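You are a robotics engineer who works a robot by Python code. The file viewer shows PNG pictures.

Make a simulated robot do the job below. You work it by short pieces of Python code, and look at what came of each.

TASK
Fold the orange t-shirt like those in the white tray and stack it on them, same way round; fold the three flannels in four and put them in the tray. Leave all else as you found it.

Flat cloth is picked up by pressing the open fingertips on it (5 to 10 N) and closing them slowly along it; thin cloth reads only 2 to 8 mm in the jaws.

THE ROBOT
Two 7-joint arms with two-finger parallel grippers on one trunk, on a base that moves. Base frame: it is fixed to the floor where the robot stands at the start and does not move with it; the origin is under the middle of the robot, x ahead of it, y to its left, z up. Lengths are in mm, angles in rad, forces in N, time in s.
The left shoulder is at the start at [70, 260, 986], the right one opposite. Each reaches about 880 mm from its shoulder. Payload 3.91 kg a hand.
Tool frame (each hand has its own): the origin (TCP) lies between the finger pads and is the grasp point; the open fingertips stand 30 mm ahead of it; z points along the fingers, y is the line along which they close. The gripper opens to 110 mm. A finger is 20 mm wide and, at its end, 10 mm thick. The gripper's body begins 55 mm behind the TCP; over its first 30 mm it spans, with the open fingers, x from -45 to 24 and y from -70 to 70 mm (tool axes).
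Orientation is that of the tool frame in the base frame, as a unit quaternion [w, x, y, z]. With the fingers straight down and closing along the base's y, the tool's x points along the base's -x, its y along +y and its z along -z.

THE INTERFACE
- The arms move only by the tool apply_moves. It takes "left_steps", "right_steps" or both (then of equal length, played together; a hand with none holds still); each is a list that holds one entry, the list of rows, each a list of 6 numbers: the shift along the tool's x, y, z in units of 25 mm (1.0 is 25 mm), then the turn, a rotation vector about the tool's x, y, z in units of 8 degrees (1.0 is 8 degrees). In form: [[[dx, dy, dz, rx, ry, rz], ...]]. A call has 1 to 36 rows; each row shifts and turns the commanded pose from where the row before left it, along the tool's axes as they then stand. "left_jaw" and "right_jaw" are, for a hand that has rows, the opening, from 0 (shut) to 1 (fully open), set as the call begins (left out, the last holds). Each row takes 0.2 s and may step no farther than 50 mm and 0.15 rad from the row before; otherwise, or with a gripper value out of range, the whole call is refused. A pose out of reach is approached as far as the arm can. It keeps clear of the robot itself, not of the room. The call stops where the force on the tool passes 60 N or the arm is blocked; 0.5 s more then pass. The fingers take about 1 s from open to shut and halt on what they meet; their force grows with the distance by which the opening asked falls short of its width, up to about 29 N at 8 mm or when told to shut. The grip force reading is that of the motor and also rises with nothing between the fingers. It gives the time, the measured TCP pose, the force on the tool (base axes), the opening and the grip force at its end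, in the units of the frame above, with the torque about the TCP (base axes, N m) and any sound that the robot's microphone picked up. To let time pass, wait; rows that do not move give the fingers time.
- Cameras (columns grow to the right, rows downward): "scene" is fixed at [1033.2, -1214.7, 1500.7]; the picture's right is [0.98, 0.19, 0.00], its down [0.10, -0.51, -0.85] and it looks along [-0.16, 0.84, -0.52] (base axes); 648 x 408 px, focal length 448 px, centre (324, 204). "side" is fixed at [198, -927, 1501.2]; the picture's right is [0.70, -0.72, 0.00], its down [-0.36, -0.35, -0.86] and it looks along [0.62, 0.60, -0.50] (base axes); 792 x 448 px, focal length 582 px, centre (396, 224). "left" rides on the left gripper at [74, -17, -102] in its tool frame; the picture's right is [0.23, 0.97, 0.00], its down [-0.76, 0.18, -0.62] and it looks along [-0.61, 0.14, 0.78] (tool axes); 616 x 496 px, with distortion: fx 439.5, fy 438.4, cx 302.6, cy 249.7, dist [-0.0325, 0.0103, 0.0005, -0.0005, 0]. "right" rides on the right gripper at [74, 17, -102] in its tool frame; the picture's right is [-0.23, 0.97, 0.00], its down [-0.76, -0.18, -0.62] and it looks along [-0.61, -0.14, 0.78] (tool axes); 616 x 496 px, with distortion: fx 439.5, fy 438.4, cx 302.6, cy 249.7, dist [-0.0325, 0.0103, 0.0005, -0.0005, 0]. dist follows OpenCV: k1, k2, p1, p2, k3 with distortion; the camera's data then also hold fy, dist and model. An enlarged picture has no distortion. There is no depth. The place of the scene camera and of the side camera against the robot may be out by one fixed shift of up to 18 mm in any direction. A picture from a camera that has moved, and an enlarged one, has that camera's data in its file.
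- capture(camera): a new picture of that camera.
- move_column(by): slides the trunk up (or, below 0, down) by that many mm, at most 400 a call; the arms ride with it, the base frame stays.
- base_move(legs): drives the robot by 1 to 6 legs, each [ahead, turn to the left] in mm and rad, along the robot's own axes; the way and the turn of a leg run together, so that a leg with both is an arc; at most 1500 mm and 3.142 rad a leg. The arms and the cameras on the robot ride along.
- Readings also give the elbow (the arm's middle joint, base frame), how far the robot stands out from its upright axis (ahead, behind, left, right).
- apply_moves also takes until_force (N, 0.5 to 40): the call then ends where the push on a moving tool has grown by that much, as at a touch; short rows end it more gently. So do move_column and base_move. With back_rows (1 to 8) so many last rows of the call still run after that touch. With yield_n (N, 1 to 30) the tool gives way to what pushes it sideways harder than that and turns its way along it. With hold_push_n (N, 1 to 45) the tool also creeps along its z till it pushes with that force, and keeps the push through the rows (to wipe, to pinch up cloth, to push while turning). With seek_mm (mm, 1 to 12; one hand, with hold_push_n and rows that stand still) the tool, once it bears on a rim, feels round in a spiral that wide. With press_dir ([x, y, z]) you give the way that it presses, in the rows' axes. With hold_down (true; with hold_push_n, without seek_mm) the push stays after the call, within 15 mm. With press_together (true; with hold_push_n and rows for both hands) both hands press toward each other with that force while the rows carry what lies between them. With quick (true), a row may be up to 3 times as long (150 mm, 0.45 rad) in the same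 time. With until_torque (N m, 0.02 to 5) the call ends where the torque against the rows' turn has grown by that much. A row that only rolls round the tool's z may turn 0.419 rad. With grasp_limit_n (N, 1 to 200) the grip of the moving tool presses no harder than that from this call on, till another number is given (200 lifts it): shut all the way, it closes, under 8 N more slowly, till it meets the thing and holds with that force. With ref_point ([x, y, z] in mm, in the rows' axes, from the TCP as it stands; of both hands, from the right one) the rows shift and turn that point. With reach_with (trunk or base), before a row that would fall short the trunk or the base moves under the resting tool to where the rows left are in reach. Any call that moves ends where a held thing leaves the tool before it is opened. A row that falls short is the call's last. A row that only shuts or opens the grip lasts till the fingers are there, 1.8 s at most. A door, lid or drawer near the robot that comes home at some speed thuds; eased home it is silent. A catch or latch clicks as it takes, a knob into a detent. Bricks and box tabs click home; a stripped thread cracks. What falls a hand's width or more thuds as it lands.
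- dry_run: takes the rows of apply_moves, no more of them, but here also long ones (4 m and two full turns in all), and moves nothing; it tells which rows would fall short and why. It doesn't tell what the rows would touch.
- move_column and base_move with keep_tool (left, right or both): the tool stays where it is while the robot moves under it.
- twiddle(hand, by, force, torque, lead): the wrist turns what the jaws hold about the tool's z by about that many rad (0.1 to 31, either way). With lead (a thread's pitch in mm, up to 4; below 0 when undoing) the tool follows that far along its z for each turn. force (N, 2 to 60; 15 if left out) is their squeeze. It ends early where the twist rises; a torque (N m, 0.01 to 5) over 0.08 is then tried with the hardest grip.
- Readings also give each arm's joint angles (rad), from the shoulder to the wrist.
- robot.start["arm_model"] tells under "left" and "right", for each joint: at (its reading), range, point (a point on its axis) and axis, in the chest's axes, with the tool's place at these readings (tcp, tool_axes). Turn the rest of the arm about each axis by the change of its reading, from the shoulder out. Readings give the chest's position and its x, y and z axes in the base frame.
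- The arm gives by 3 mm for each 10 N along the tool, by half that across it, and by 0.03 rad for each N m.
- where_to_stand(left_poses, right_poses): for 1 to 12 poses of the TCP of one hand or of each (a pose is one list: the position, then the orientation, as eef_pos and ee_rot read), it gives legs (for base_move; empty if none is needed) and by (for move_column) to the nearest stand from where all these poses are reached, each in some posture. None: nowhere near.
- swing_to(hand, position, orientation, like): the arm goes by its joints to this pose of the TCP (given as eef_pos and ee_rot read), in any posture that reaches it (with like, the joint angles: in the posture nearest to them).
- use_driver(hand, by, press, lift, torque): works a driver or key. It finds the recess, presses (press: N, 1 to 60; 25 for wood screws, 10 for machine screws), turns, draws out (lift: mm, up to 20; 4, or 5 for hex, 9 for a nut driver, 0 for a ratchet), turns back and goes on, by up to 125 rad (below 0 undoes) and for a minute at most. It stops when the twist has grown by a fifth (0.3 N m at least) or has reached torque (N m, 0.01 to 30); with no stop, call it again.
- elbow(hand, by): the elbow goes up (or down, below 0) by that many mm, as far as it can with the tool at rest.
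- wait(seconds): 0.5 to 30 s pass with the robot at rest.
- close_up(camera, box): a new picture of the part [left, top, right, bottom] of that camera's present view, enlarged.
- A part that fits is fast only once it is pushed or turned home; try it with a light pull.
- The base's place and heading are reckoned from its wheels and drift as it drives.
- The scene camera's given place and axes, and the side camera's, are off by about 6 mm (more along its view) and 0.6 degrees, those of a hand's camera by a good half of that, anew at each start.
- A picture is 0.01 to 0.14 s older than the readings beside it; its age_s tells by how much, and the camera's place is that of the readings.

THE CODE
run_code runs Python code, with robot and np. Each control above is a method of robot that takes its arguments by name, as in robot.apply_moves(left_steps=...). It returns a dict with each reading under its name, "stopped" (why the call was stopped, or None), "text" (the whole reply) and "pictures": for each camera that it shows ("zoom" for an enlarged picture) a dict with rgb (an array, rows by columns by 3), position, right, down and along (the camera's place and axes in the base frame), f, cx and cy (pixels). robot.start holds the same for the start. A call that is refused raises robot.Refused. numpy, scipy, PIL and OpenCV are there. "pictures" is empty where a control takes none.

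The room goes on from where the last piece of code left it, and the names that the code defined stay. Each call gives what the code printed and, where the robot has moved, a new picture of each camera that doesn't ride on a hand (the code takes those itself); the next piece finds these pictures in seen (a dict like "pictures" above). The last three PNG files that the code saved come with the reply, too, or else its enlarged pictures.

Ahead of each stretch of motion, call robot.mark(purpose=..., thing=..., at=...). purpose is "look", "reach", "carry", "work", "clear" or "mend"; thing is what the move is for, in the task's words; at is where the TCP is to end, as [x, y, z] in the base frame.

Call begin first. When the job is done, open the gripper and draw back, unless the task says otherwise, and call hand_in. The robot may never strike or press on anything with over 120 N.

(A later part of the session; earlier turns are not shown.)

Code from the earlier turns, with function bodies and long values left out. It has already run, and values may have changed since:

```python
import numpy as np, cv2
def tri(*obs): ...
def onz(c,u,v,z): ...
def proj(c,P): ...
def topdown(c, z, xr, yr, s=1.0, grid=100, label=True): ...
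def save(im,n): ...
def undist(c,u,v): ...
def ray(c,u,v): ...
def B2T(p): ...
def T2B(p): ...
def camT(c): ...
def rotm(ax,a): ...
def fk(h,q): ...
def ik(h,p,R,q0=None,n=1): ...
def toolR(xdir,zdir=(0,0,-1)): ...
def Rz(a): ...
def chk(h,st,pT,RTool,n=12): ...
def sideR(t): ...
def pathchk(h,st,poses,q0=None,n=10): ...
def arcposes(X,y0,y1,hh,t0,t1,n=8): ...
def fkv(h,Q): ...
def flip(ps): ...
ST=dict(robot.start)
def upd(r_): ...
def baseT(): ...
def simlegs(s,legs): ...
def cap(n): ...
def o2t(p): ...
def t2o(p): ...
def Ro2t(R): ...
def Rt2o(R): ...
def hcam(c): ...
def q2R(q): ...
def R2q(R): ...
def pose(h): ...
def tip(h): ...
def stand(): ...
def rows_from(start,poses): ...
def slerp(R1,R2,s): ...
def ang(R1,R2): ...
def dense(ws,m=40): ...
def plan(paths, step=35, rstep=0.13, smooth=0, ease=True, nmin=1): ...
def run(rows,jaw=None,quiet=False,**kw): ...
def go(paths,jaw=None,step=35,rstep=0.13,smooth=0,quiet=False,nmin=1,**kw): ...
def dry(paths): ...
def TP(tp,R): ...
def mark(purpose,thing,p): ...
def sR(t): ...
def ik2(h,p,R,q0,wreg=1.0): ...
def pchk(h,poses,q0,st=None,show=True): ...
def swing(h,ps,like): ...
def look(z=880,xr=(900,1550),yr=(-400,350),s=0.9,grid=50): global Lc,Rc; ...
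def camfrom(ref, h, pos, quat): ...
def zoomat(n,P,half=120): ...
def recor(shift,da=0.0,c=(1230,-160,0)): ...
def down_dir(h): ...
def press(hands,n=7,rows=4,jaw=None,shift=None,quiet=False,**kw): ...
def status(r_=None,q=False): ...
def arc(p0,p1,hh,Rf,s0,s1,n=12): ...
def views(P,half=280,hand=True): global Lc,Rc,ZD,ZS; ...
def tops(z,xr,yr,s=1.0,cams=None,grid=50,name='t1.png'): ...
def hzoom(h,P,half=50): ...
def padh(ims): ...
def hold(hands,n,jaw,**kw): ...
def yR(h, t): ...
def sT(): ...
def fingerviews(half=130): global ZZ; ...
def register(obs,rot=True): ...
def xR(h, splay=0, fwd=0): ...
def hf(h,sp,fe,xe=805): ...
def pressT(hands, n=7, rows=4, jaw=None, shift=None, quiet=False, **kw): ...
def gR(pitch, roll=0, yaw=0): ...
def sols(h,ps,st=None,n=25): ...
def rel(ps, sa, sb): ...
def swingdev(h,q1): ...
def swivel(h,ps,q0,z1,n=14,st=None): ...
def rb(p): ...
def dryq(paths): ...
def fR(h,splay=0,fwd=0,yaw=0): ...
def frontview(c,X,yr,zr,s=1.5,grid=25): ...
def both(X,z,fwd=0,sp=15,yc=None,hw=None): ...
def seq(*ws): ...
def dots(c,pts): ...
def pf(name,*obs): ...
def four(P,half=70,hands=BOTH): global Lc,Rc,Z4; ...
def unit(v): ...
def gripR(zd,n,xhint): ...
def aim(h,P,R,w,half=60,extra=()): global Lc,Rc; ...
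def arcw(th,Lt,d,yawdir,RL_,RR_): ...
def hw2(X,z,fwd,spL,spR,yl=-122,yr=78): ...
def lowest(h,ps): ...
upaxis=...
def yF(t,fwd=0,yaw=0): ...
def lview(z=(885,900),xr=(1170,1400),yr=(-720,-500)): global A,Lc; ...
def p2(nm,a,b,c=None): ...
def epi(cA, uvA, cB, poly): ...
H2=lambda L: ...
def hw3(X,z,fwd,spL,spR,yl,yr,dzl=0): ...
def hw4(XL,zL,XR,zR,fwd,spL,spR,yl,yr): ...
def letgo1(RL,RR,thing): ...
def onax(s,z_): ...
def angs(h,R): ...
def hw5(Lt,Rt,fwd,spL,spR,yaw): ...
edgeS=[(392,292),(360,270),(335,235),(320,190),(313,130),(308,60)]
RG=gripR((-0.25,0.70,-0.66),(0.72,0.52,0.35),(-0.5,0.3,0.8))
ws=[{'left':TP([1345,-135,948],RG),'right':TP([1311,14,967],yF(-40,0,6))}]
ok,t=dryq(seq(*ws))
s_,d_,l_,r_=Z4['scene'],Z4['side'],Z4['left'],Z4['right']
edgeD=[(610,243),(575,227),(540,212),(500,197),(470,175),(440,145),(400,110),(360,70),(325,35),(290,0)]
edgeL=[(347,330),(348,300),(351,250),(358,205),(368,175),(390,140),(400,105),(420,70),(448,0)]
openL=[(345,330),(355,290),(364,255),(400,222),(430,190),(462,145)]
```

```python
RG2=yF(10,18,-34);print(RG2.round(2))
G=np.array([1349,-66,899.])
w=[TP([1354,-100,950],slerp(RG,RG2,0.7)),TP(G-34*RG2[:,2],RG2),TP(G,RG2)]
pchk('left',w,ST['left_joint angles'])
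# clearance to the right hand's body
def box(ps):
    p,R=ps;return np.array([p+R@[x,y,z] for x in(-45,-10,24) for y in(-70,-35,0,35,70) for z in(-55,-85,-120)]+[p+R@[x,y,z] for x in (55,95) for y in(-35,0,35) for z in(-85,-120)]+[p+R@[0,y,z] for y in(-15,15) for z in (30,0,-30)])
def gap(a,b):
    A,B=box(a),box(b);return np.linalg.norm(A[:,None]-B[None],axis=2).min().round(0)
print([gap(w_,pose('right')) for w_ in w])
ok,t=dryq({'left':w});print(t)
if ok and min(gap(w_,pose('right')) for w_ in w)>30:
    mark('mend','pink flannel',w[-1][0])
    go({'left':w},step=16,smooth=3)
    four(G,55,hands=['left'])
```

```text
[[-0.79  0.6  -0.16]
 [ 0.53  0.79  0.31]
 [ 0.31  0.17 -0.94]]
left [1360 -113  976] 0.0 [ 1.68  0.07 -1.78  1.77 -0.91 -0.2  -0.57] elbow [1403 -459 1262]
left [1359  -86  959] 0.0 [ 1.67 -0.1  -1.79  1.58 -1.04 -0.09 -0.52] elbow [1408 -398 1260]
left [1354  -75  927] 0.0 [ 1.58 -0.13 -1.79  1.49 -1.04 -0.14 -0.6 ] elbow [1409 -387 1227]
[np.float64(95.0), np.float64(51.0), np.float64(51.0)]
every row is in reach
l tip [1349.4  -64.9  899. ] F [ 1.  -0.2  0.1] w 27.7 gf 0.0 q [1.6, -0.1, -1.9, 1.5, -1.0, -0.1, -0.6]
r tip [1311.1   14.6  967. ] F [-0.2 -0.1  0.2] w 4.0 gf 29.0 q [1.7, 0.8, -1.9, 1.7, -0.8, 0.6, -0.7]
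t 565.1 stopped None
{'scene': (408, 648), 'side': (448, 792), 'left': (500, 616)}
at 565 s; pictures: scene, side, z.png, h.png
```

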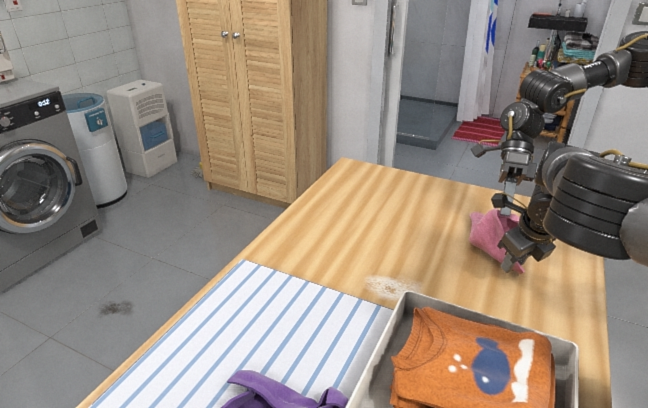

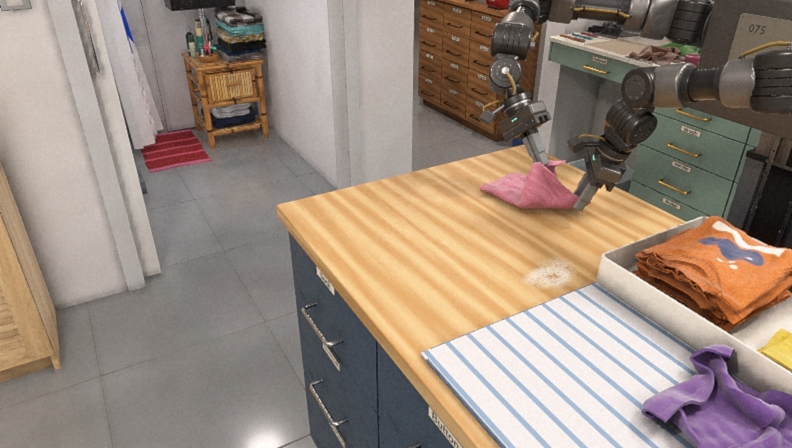

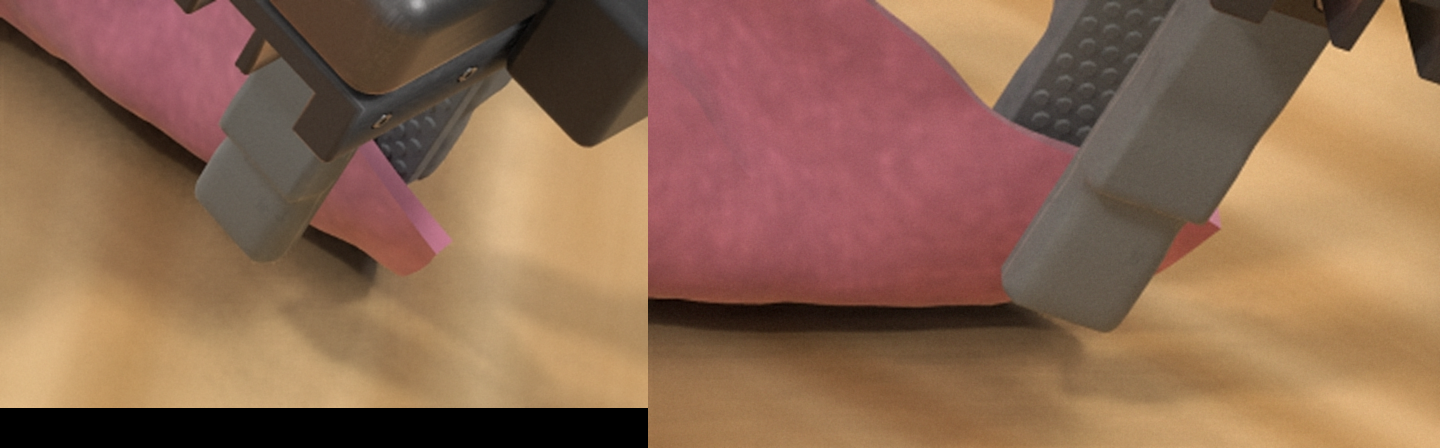

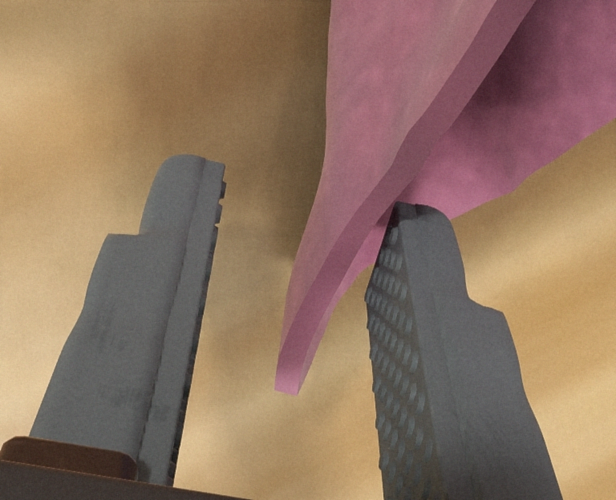

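```python
r=hold(['left'],1,0)
ws=[{'left':TP([1347,-38,946],yF(20,10,-18)),'right':TP([1308,48,958],yF(-42,0,6))},
    {'left':TP([1341,12,972],yF(32,3,-4)),'right':TP([1304,88,930],yF(-44,0,6))},
    {'left':TP([1336,52,964],yF(41,0,4)),'right':TP([1301,113,901],yF(-44,0,6))}]
print([gap(w_['left'],w_['right']) for w_ in ws],lowest('right',ws[-1]['right']))
ok,t=dryq(seq(*ws));print(t)
if ok and ST['left_gripper_width']>1.5:
    mark('work','pink flannel',ws[-1]['right'][0])
    go(seq(*ws),step=16,rstep=0.1,smooth=3)
    four(np.array([1295,75,910.]),100)
```

```text
l tip [1349.5  -64.9  900. ] F [ 0.7 -0.3  0.1] w 2.6 gf 28.8 q [1.6, -0.1, -1.9, 1.5, -1.0, -0.1, -0.6]
r tip [1311.    14.5  966.9] F [ 0.  -0.1  0.3] w 4.0 gf 29.1 q [1.7, 0.8, -1.9, 1.7, -0.8, 0.6, -0.7]
t 566.0 stopped None | left_mean force: [0.53, -0.42, 0.02] / right_mean force: [-0.11, 0.0, 0.19]
[np.float64(61.0), np.float64(76.0), np.float64(74.0)] (array([1334.,  227.,  914.]), np.float64(119.0))
every row is in reach
l tip [1335.3   51.7  964.3] F [ 0.9 -0.1  0.4] w 2.6 gf 29.3 q [1.5, -0.2, -1.6, 1.3, -0.8, -0.0, -0.1]
r tip [1301.2  112.8  900.7] F [-0.4 -0.3  0.4] w 4.0 gf 28.9 q [1.6, 0.9, -2.1, 1.4, -0.7, 0.8, -1.0]
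t 568.5 stopped None
{'scene': (408, 648), 'side': (448, 792), 'left': (500, 616), 'right': (500, 616)}
at 568 s; pictures: scene, side, z.png, h.png
```

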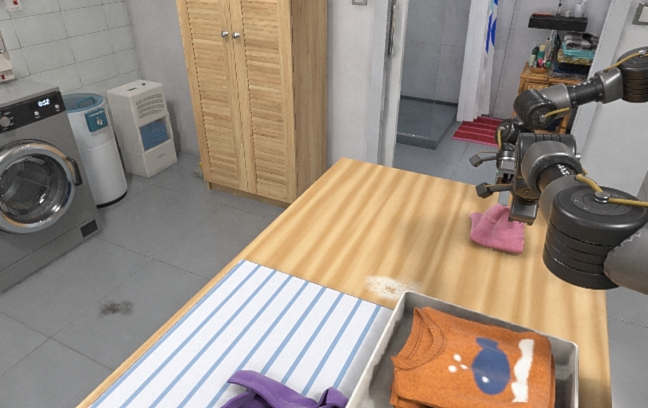

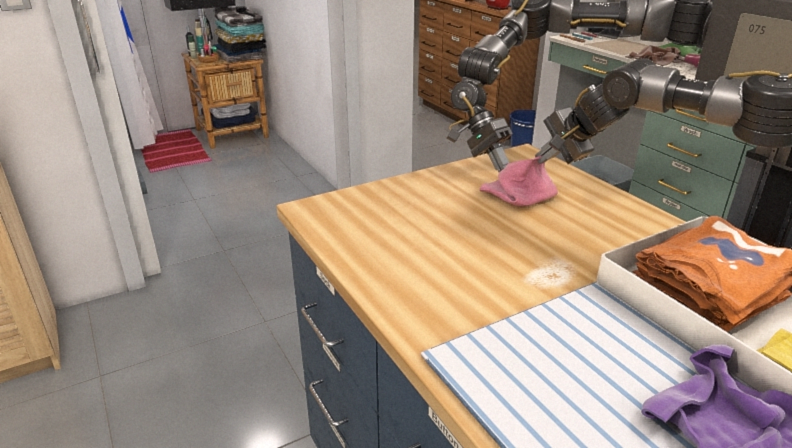

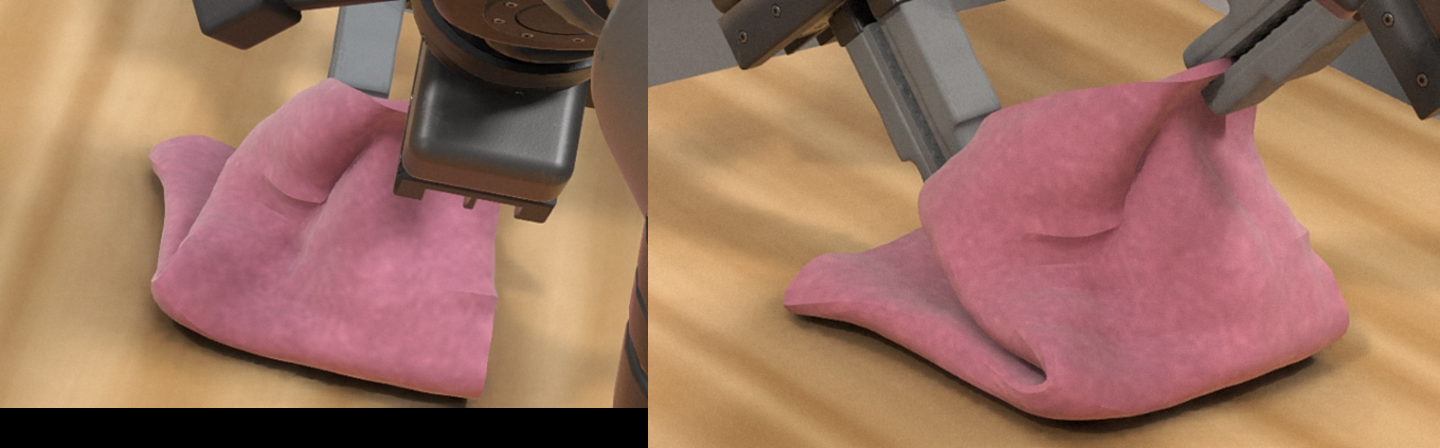

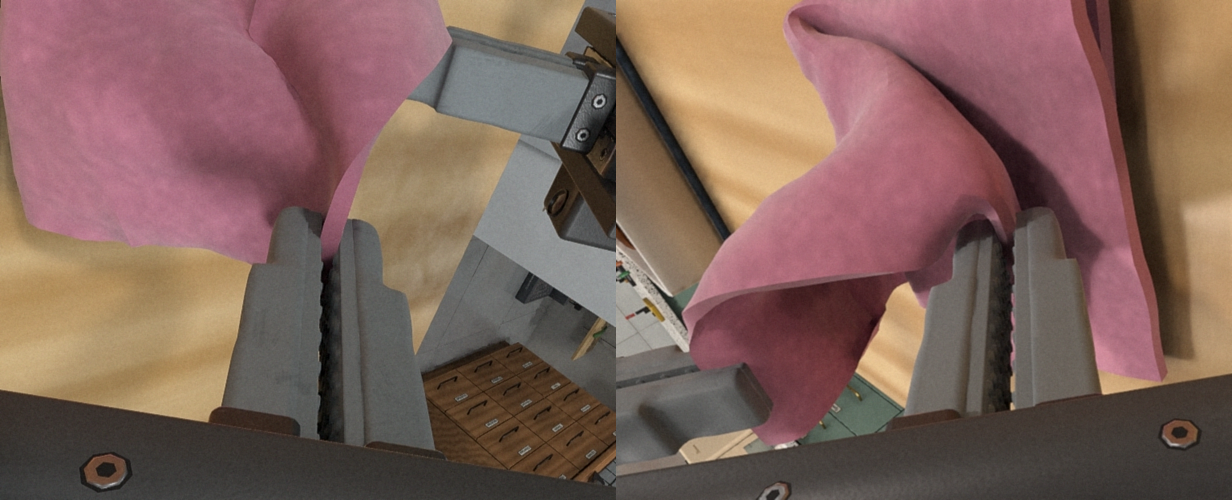

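```python
r_=Z4['right'];print([onz(r_,u,v,887).round(0) for u,v in ((470,0),(495,130),(520,250),(545,375))])
RR=yF(-44,0,6);t_=tip('right')
mark('clear','pink flannel',TP([1296,200,935],RR)[0])
go(seq({'left':TP([1335,62,960],yF(43,0,5)),'right':TP(t_+[0,2,-3]+11*upaxis(RR),RR)}),jaw={'right':28},nmin=2,quiet=True)
t_=tip('right')
ws=[{'left':TP([1334,68,957],yF(44,0,5)),'right':TP(t_+[-3,35,2],RR)},{'left':TP([1334,70,956],yF(44,0,5)),'right':TP([1293,200,935],yF(-46,0,6))}]
ok,t=dryq(seq(*ws));print(t)
if ok:
    go(seq(*ws),step=16,smooth=2)
    four(np.array([1295,95,910.]),100)
```

```text
[array([1245.,  130.,  887.]), array([1270.,  135.,  887.]), array([1299.,  141.,  887.]), array([1339.,  149.,  887.])]
every row is in reach
l tip [1333.8   70.1  956.3] F [ 1.7 -0.5  0.5] w 2.6 gf 28.7 q [1.4, -0.2, -1.6, 1.2, -0.8, -0.0, -0.2]
r tip [1292.2  200.1  935.2] F [-0.2 -0.1  0.4] w 28.1 gf 0.1 q [1.7, 0.9, -2.2, 1.1, -0.8, 1.1, -1.2]
t 571.3 stopped None
{'scene': (408, 648), 'side': (448, 792), 'left': (500, 616), 'right': (500, 616)}
at 571 s; pictures: scene, side, z.png, h.png
```

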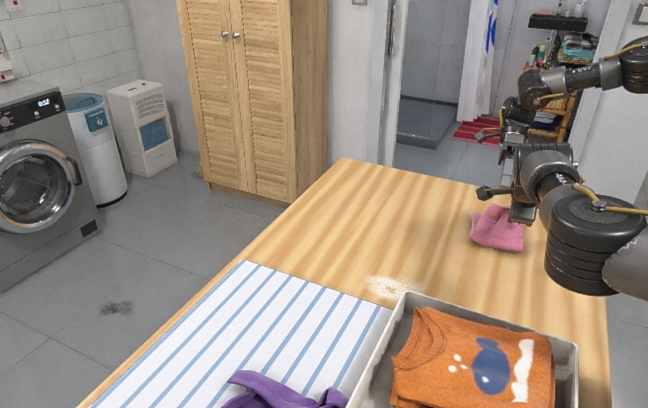

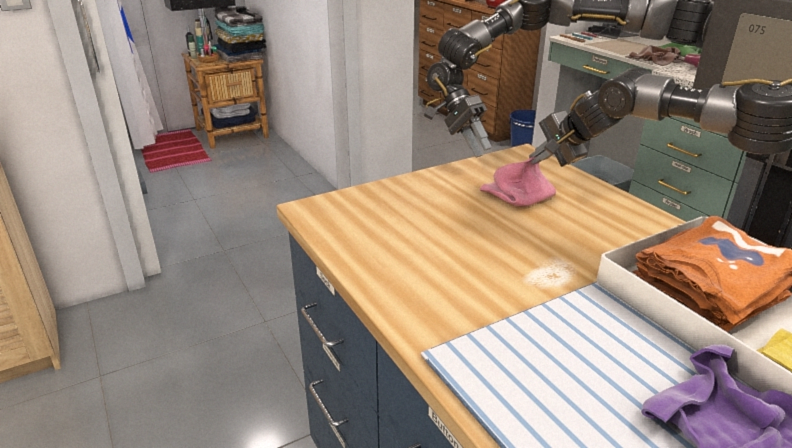

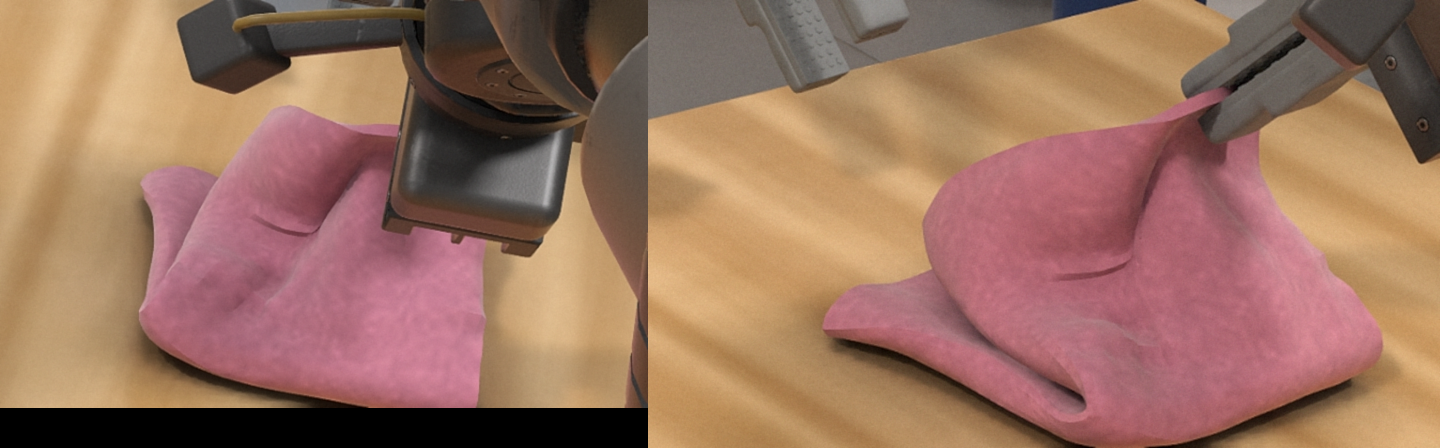

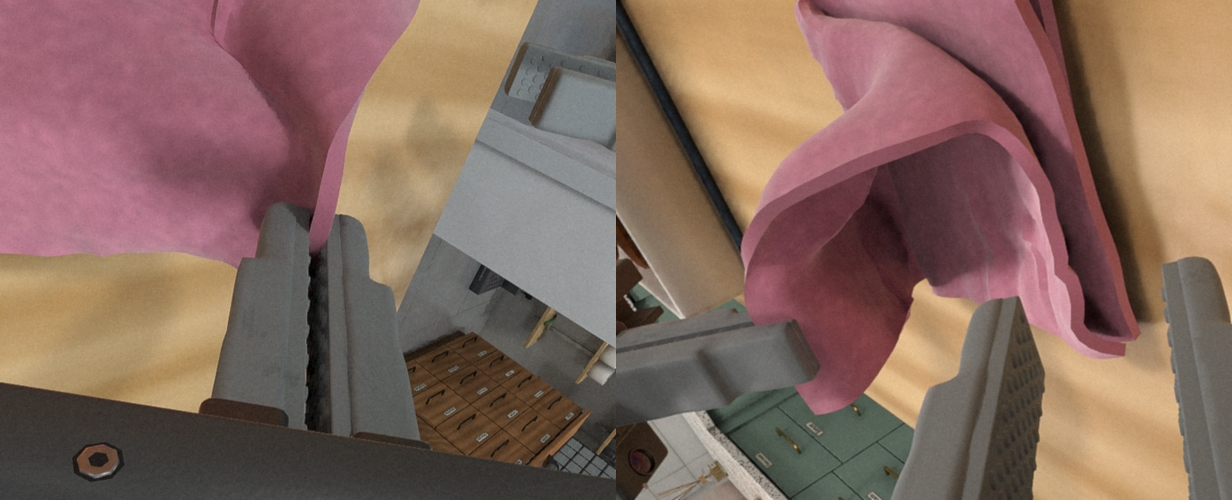

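```python
ws=[{'left':TP([1331,102,940],yF(47,0,6)),'right':TP([1292,212,945],yF(-46,0,6))},{'left':TP([1328,128,915],yF(51,0,6)),'right':TP([1290,222,955],yF(-46,0,6))}]
print([gap(w_['left'],w_['right']) for w_ in ws],lowest('left',ws[-1]['left']))
pchk('left',[w_['left'] for w_ in ws],ST['left_joint angles'])
ok,t=dryq(seq(*ws));print(t)
if ok:
    mark('work','pink flannel',ws[-1]['left'][0])
    go(seq(*ws),step=14,smooth=2)
    four(np.array([1295,95,900.]),100)
```

```text
[np.float64(97.0), np.float64(91.0)] (array([1384.,   23.,  914.]), np.float64(-9.0))
left [1333   80  960] 0.0 [ 1.39 -0.27 -1.6   1.1  -0.7  -0.03 -0.2 ] elbow [1429 -335 1161]
left [1330  105  934] 0.0 [ 1.3  -0.32 -1.61  0.97 -0.59 -0.   -0.3 ] elbow [1443 -315 1134]
every row is in reach
l tip [1329.1  128.4  915. ] F [ 1.4 -0.2  1.1] w 2.6 gf 29.0 q [1.3, -0.3, -1.6, 1.0, -0.6, -0.0, -0.3]
r tip [1290.5  221.9  954.9] F [-0.2 -0.3  0.7] w 28.1 gf 0.1 q [1.8, 0.9, -2.3, 1.0, -0.9, 1.2, -1.3]
t 573.2 stopped None
{'scene': (408, 648), 'side': (448, 792), 'left': (500, 616), 'right': (500, 616)}
at 573 s; pictures: scene, side, z.png, h.png
```

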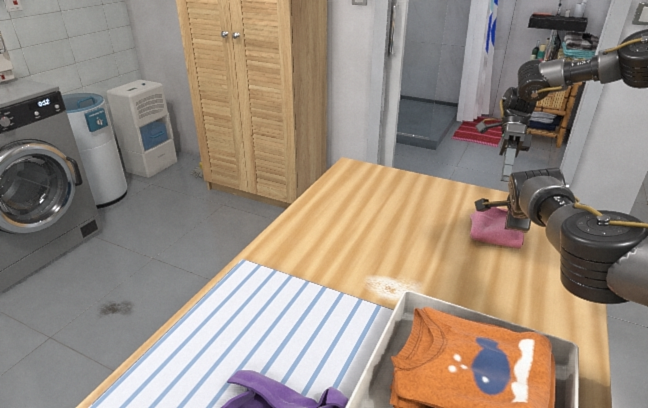

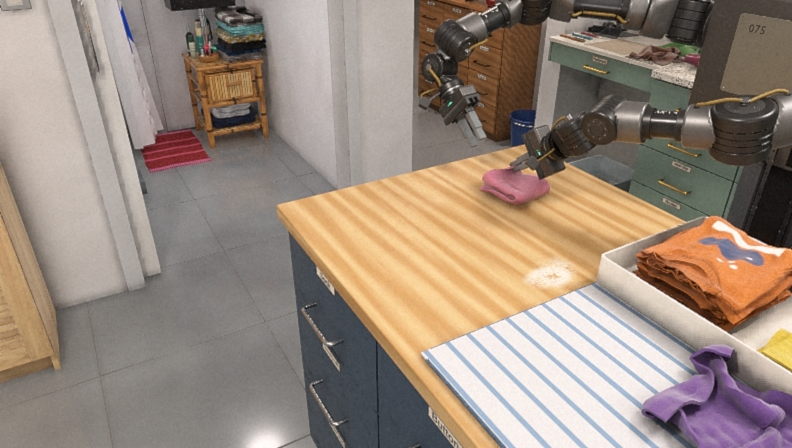

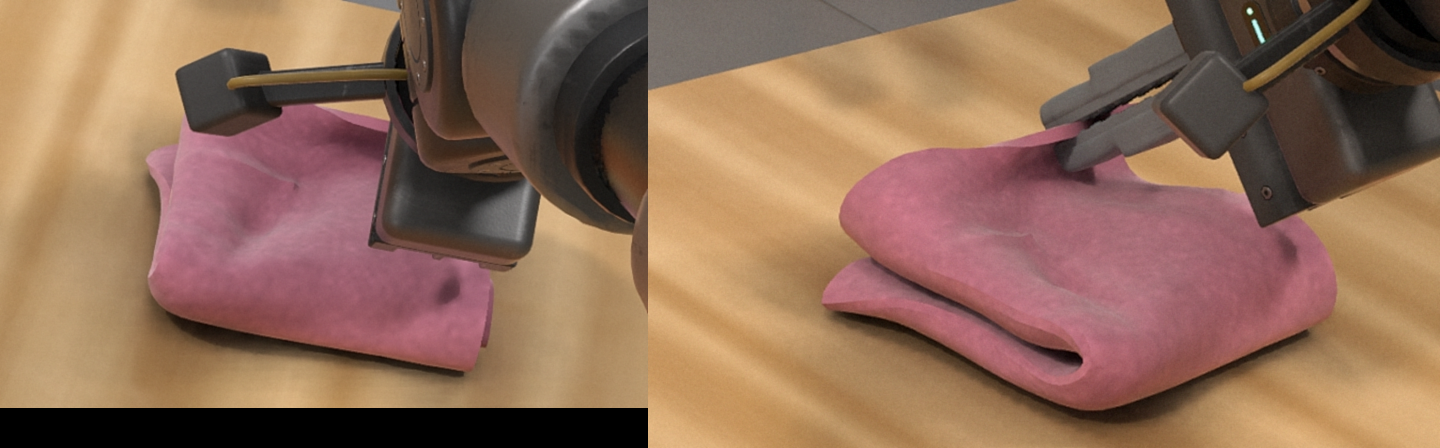

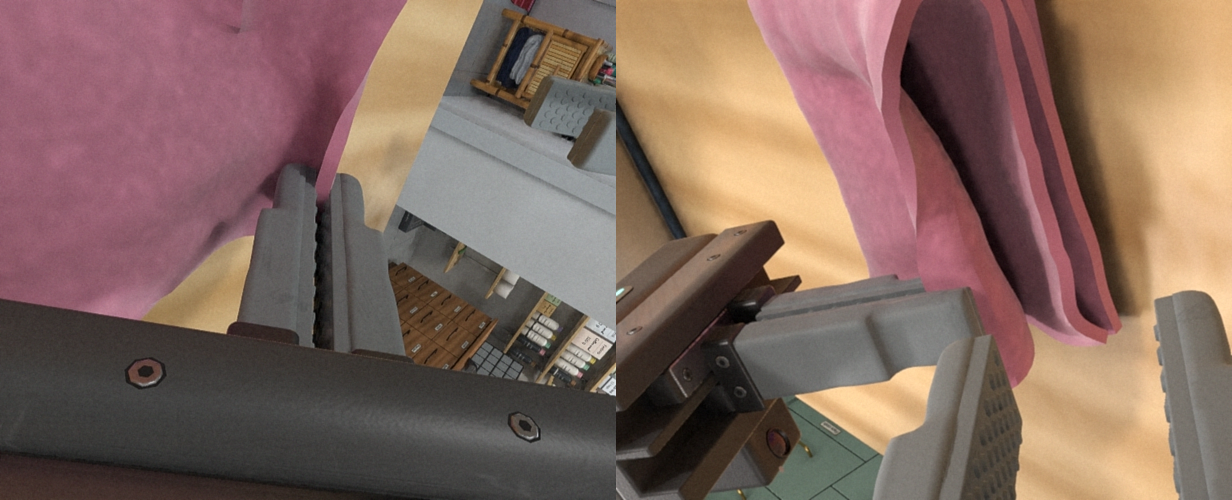

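```python
RL=yF(51,0,6);t_=tip('left')
mark('clear','pink flannel',TP([1310,40,975],yF(40,0,6))[0])
go({'left':[TP(t_+12*upaxis(RL),RL)]},jaw=28,nmin=2,quiet=True)
t_=tip('left')
w=[TP(t_+[-1,10,2],yF(54,0,6)),TP(t_+[-1,12,22],yF(55,0,6)),TP([1315,100,975],yF(48,0,6)),TP([1305,20,965],yF(34,0,6))]
ok,t=dryq({'left':w});print(t)
if ok:
    go({'left':w},step=18,smooth=2,jaw=40)
    four(np.array([1295,80,895.]),100)
```

```text
every row is in reach
l tip [1305.2   20.3  964.2] F [ 0.8 -0.2  0.4] w 39.6 gf 0.0 q [1.5, -0.2, -1.6, 1.2, -0.9, 0.1, -0.1]
r tip [1290.5  221.8  954.9] F [-0.4 -0.   0.6] w 28.1 gf 0.0 q [1.8, 0.9, -2.3, 1.0, -0.9, 1.2, -1.3]
t 576.5 stopped None
{'scene': (408, 648), 'side': (448, 792), 'left': (500, 616), 'right': (500, 616)}
at 576 s; pictures: scene, side, z.png, h.png
```

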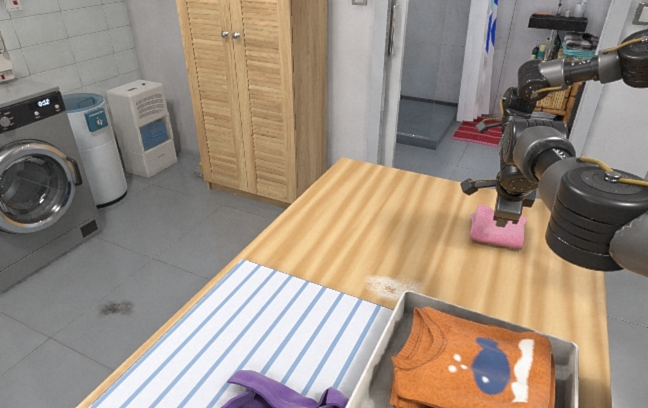

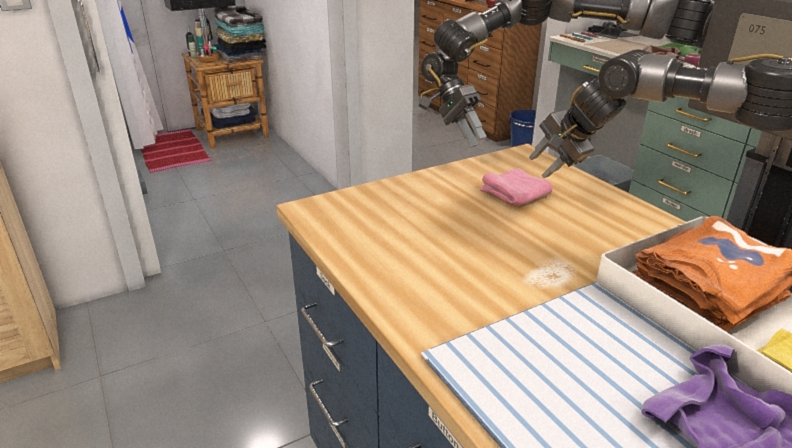

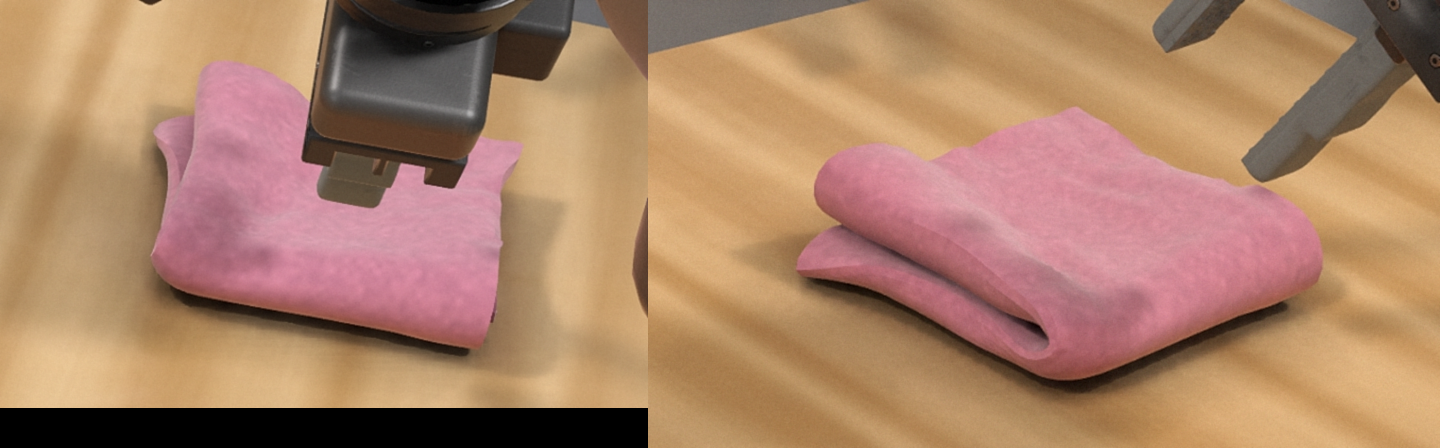

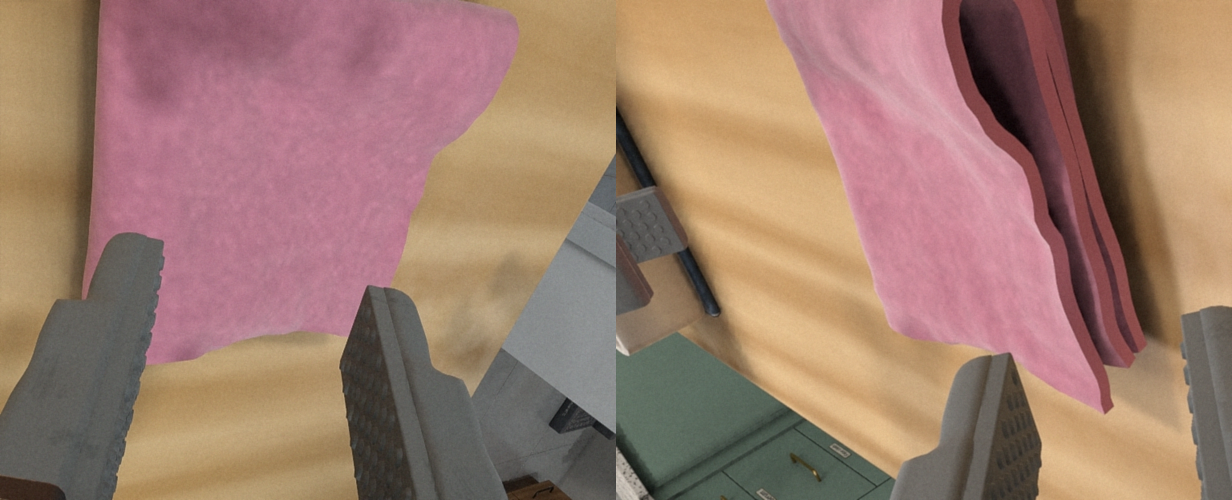

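```python
s_,d_,l_,r_=Z4['scene'],Z4['side'],Z4['left'],Z4['right']
print('spine L cam',[onz(l_,u,v,890).round(0) for u,v in ((99,10),(95,100),(92,200),(84,295))])
print('open edge',[onz(l_,u,v,898).round(0) for u,v in ((150,362),(250,340),(345,335))])
pf('closed corner',(s_,160,272),(d_,1062-648,362))
pf('far top corner',(s_,521,146),(d_,1076-648,108),(r_,1108-616,412))
pf('far crease low',(s_,155,135),(d_,798-648,270))
pf('spine open end top',(s_,499,243),(d_,1256-648,185))
print('spine bottom scene',[onz(s_,u,v,880).round(0) for u,v in ((200,297),(330,322),(475,348))])
print('spine top side',[onz(d_,u,v,900).round(0) for u,v in ((480,300),(560,260),(640,220))])
for lean in (24,28,32):
    pchk('left',[TP([1305,42,893],yF(lean,0,6)),TP([1305,58,884],yF(lean,0,6))],ST['left_joint angles'])
```

```text
spine L cam [array([1268.,    7.,  890.]), array([1287.,   10.,  890.]), array([1313.,   14.,  890.]), array([1342.,   17.,  890.])]
open edge [array([1362.,   40.,  898.]), array([1356.,   79.,  898.]), array([1356.,  126.,  898.])]
closed corner [1248.   15.  888.] [1.7, 1.7]
far top corner [1360.  145.  898.] [3.9, 3.7, 1.7]
far crease low [1228.  121.  880.] [2.4, 2.4]
spine open end top [1356.   50.  911.] [3.7, 3.7]
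spine bottom scene [array([1263.,   22.,  880.]), array([1308.,   27.,  880.]), array([1357.,   34.,  880.])]
spine top side [array([1276.,   18.,  900.]), array([1316.,   26.,  900.]), array([1358.,   35.,  900.])]
left [1306   30  920] 10.1 [ 1.49 -0.38 -1.73  0.84 -0.98  0.12 -0.2 ] elbow [1442 -295 1195]
left [1306   46  911] 20.0 [ 1.44 -0.38 -1.69  0.84 -0.96  0.05 -0.24] elbow [1443 -295 1181]
left [1306   28  919] 0.0 [ 1.49 -0.38 -1.75  0.84 -0.93  0.15 -0.2 ] elbow [1441 -297 1193]
left [1306   44  910] 9.3 [ 1.44 -0.38 -1.72  0.83 -0.91  0.1  -0.23] elbow [1443 -295 1180]
left [1307   26  918] 0.0 [ 1.44 -0.31 -1.68  0.92 -0.9   0.07 -0.24] elbow [1432 -320 1177]
left [1307   42  909] 0.0 [ 1.44 -0.37 -1.73  0.82 -0.86  0.13 -0.24] elbow [1442 -298 1176]
at 576 s; pictures: none, as the robot has not moved
```

```python
def Lpose(w,lean,Yu,X=1305,yaw=6,z0=876.0):
    R=yF(lean,0,yaw);y=R[:,1]
    yh=unit(y*[1,1,0]);U=np.array([X,0,0.])+yh*0;U[1]=Yu
    c=U-w/2*y;c[2]=z0+(w/2+10)*y[2]
    return TP(c,R)
Ys=15;Yu=Ys+43
Rpin=fR('right',35,0,6);Ppin=np.array([1300,70,892.])
L0=Lpose(54,32,Yu);print(L0[0]+30*L0[1][:,2])
ws=[{'left':TP([1308,18,950],yF(33,0,6)),'right':TP([1296,150,955],slerp(pose('right')[1],Rpin,0.7))},
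    {'left':(L0[0]+[0,-6,22],L0[1]),'right':TP(Ppin+[0,4,32],Rpin)},
    {'left':(L0[0]+[0,-3,10],L0[1]),'right':TP(Ppin+[0,0,14],Rpin)}]
print([gap(w_['left'],w_['right']) for w_ in ws],gap(Lpose(12,36,Yu),TP(Ppin,Rpin)),lowest('right',TP(Ppin,Rpin)))
pchk('left',[L0,Lpose(12,36,Yu)],ST['left_joint angles'])
ok,t=dryq(seq(*ws));print(t)
if ok:
    mark('reach','pink flannel',L0[0])
    go(seq(*ws),jaw={'left':54,'right':44},step=20,smooth=2,quiet=True)
    go({'right':[TP(Ppin+[0,0,-6],Rpin)]},step=4,until_force=3)
    four(np.array([1300,50,895.]),80)
```

```text
[1307.39341944   35.2281352   895.60701278]
[np.float64(115.0), np.float64(35.0), np.float64(29.0)] 13.0 (array([1244.,  219.,  946.]), np.float64(75.0))
left [1309   19  921] 0.0 [ 1.44 -0.28 -1.66  0.97 -0.91  0.05 -0.23] elbow [1429 -330 1177]
left [1307   36  910] 0.0 [ 1.39 -0.29 -1.65  0.93 -0.84  0.04 -0.28] elbow [1433 -326 1160]
every row is in reach
l tip [1307.3   31.8  905.4] F [ 0.9 -0.4  0. ] w 53.5 gf 0.1 q [1.5, -0.3, -1.7, 1.0, -0.9, 0.1, -0.2]
r tip [1300.1   70.1  894.7] F [-0.5  0.8  2.6] w 43.9 gf 0.2 q [1.5, 0.9, -1.7, 1.5, -1.0, 0.5, 0.6]
t 581.6 stopped stopped in row 6 (right hand): the force on the tool changed by as much as was asked; the commanded pose now lies on the row's line, as far along as the tool got | stopped in row 6 (right hand): the force on the tool changed by as much as was asked; the commanded pose now lies on the row's line, as far along as the tool got
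{'scene': (408, 648), 'side': (448, 792), 'left': (500, 616), 'right': (500, 616)}
at 582 s; pictures: scene, side, z.png, h.png
```

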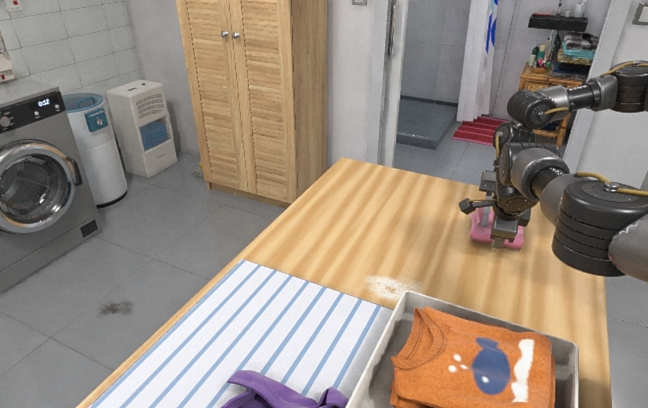

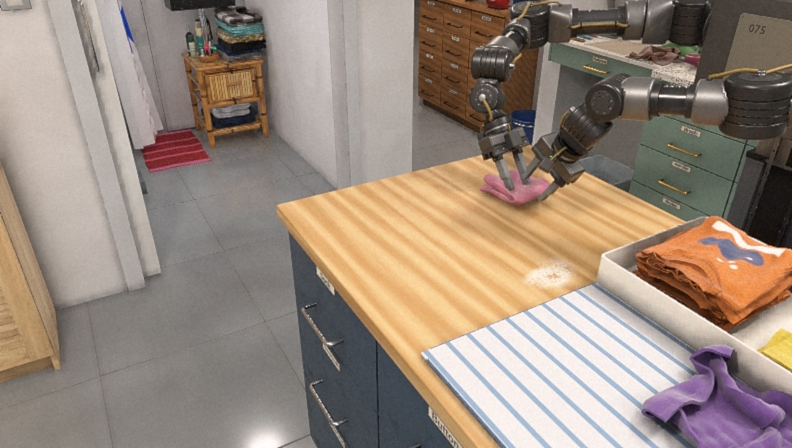

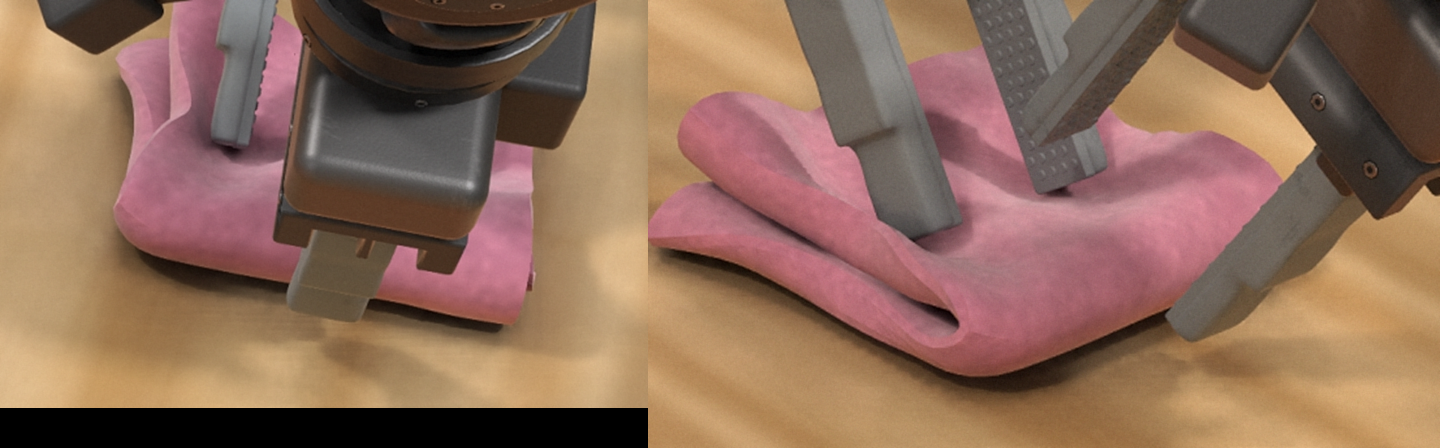

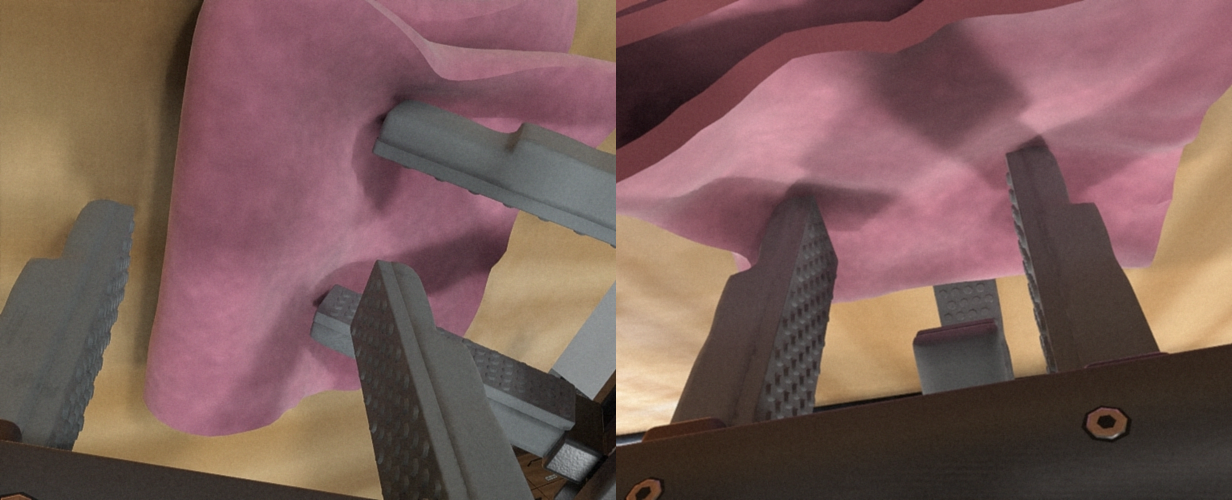

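```python
l_=Z4['left'];print([onz(l_,u,v,886).round(0) for u,v in ((187,50),(175,170),(160,280),(147,380))])
Yu=58
L0=Lpose(54,32,Yu,X=1301)
go({'left':[(L0[0]+[0,0,-3],L0[1])]},step=4,until_force=2.5)
p,R=pose('left');zE=(p+30*R[:,2]-(ST['left_gripper_width']/2+10)*R[:,1])[2];print('zE',zE)
mark('work','pink flannel',Lpose(12,38,Yu,X=1301)[0])
for w_,ln in ((44,33),(34,34.5)):
    go({'left':[Lpose(w_,ln,Yu,X=1301,z0=zE+0.3)]},jaw=w_,nmin=2,quiet=True)
status()
four(np.array([1300,45,895.]),70)
```

```text
[array([1265.,    9.,  886.]), array([1290.,   13.,  886.]), array([1318.,   17.,  886.]), array([1350.,   21.,  886.])]
l tip [1303.3   35.   893.5] F [ 1.1 -0.4  1.1] w 53.5 gf 0.1 q [1.4, -0.3, -1.7, 1.0, -0.9, 0.1, -0.2]
r tip [1300.2   70.3  895.3] F [-0.5  0.3  2.1] w 43.9 gf 0.0 q [1.5, 0.9, -1.7, 1.5, -1.0, 0.5, 0.6]
t 583.6 stopped stopped in row 5 (left hand): the force on the tool changed by as much as was asked; the commanded pose now lies on the row's line, as far along as the tool got | stopped in row 5 (left hand): the force on the tool changed by as much as was asked; the commanded pose now lies on the row's line, as far along as the tool got
zE 873.9562174631036
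l tip [1302.2   44.5  889.8] F [ 1.  -0.6  0.1] w 33.7 gf 0.0 q [1.4, -0.3, -1.7, 0.9, -0.8, 0.1, -0.2]
r tip [1300.1   70.1  895.3] F [-0.2  0.8  2.3] w 43.9 gf 0.1 q [1.5, 0.9, -1.7, 1.5, -1.0, 0.5, 0.6]

{'scene': (408, 648), 'side': (448, 792), 'left': (500, 616), 'right': (500, 616)}
at 586 s; pictures: scene, side, z.png, h.png
```

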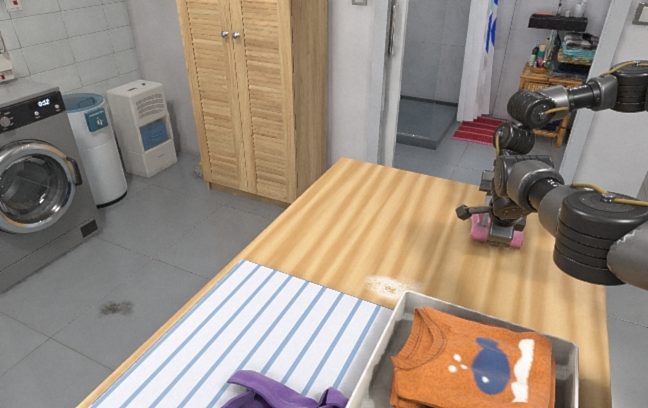

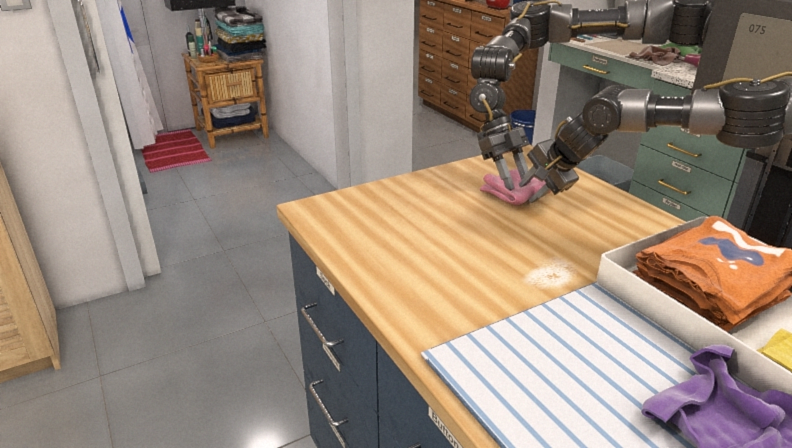

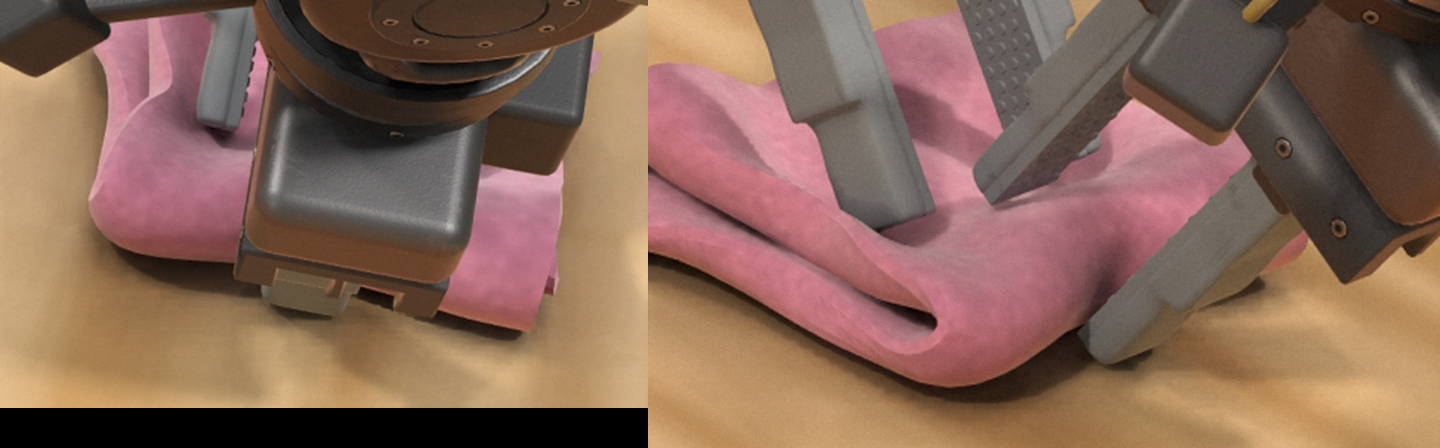

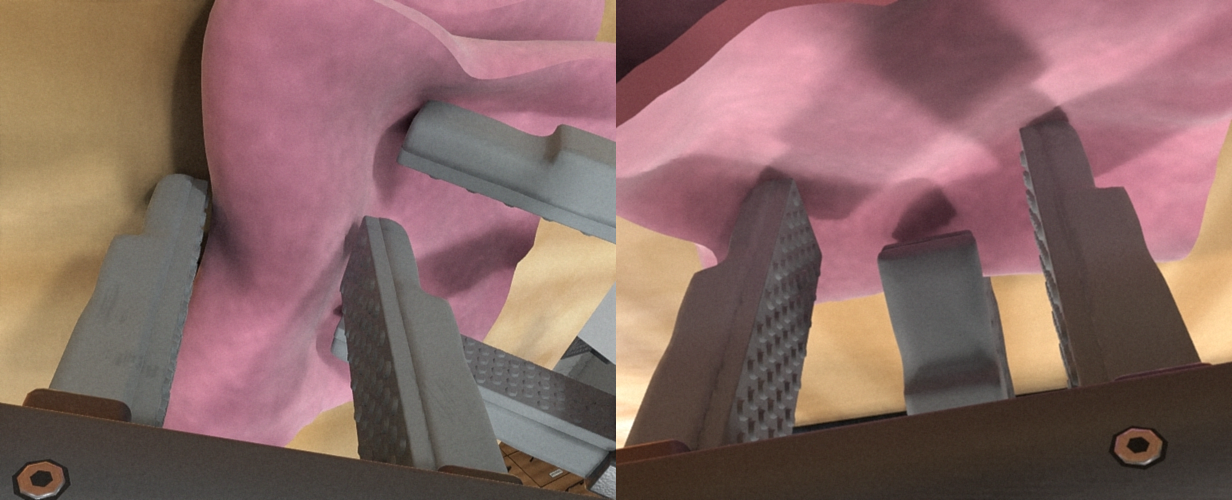

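```python
for w_,ln,yu in ((26,36,61),(18,38,62)):
    go({'left':[Lpose(w_,ln,yu,X=1301,z0=zE+0.3)]},jaw=w_,nmin=2,quiet=True)
go({'left':[Lpose(12,39,62,X=1301,z0=zE+0.8)]},jaw=0,nmin=3)
four(np.array([1300,45,895.]),70)
```

```text
l tip [1301.6   57.3  886.9] F [ 1.8 -3.4  5.7] w 9.2 gf 28.5 q [1.4, -0.3, -1.7, 0.9, -0.8, 0.1, -0.3]
r tip [1300.5   70.2  895.6] F [-0.7  1.9  1.8] w 43.9 gf 0.0 q [1.5, 0.9, -1.7, 1.5, -1.0, 0.5, 0.6]
t 588.7 stopped None
{'scene': (408, 648), 'side': (448, 792), 'left': (500, 616), 'right': (500, 616)}
at 589 s; pictures: scene, side, z.png, h.png
```

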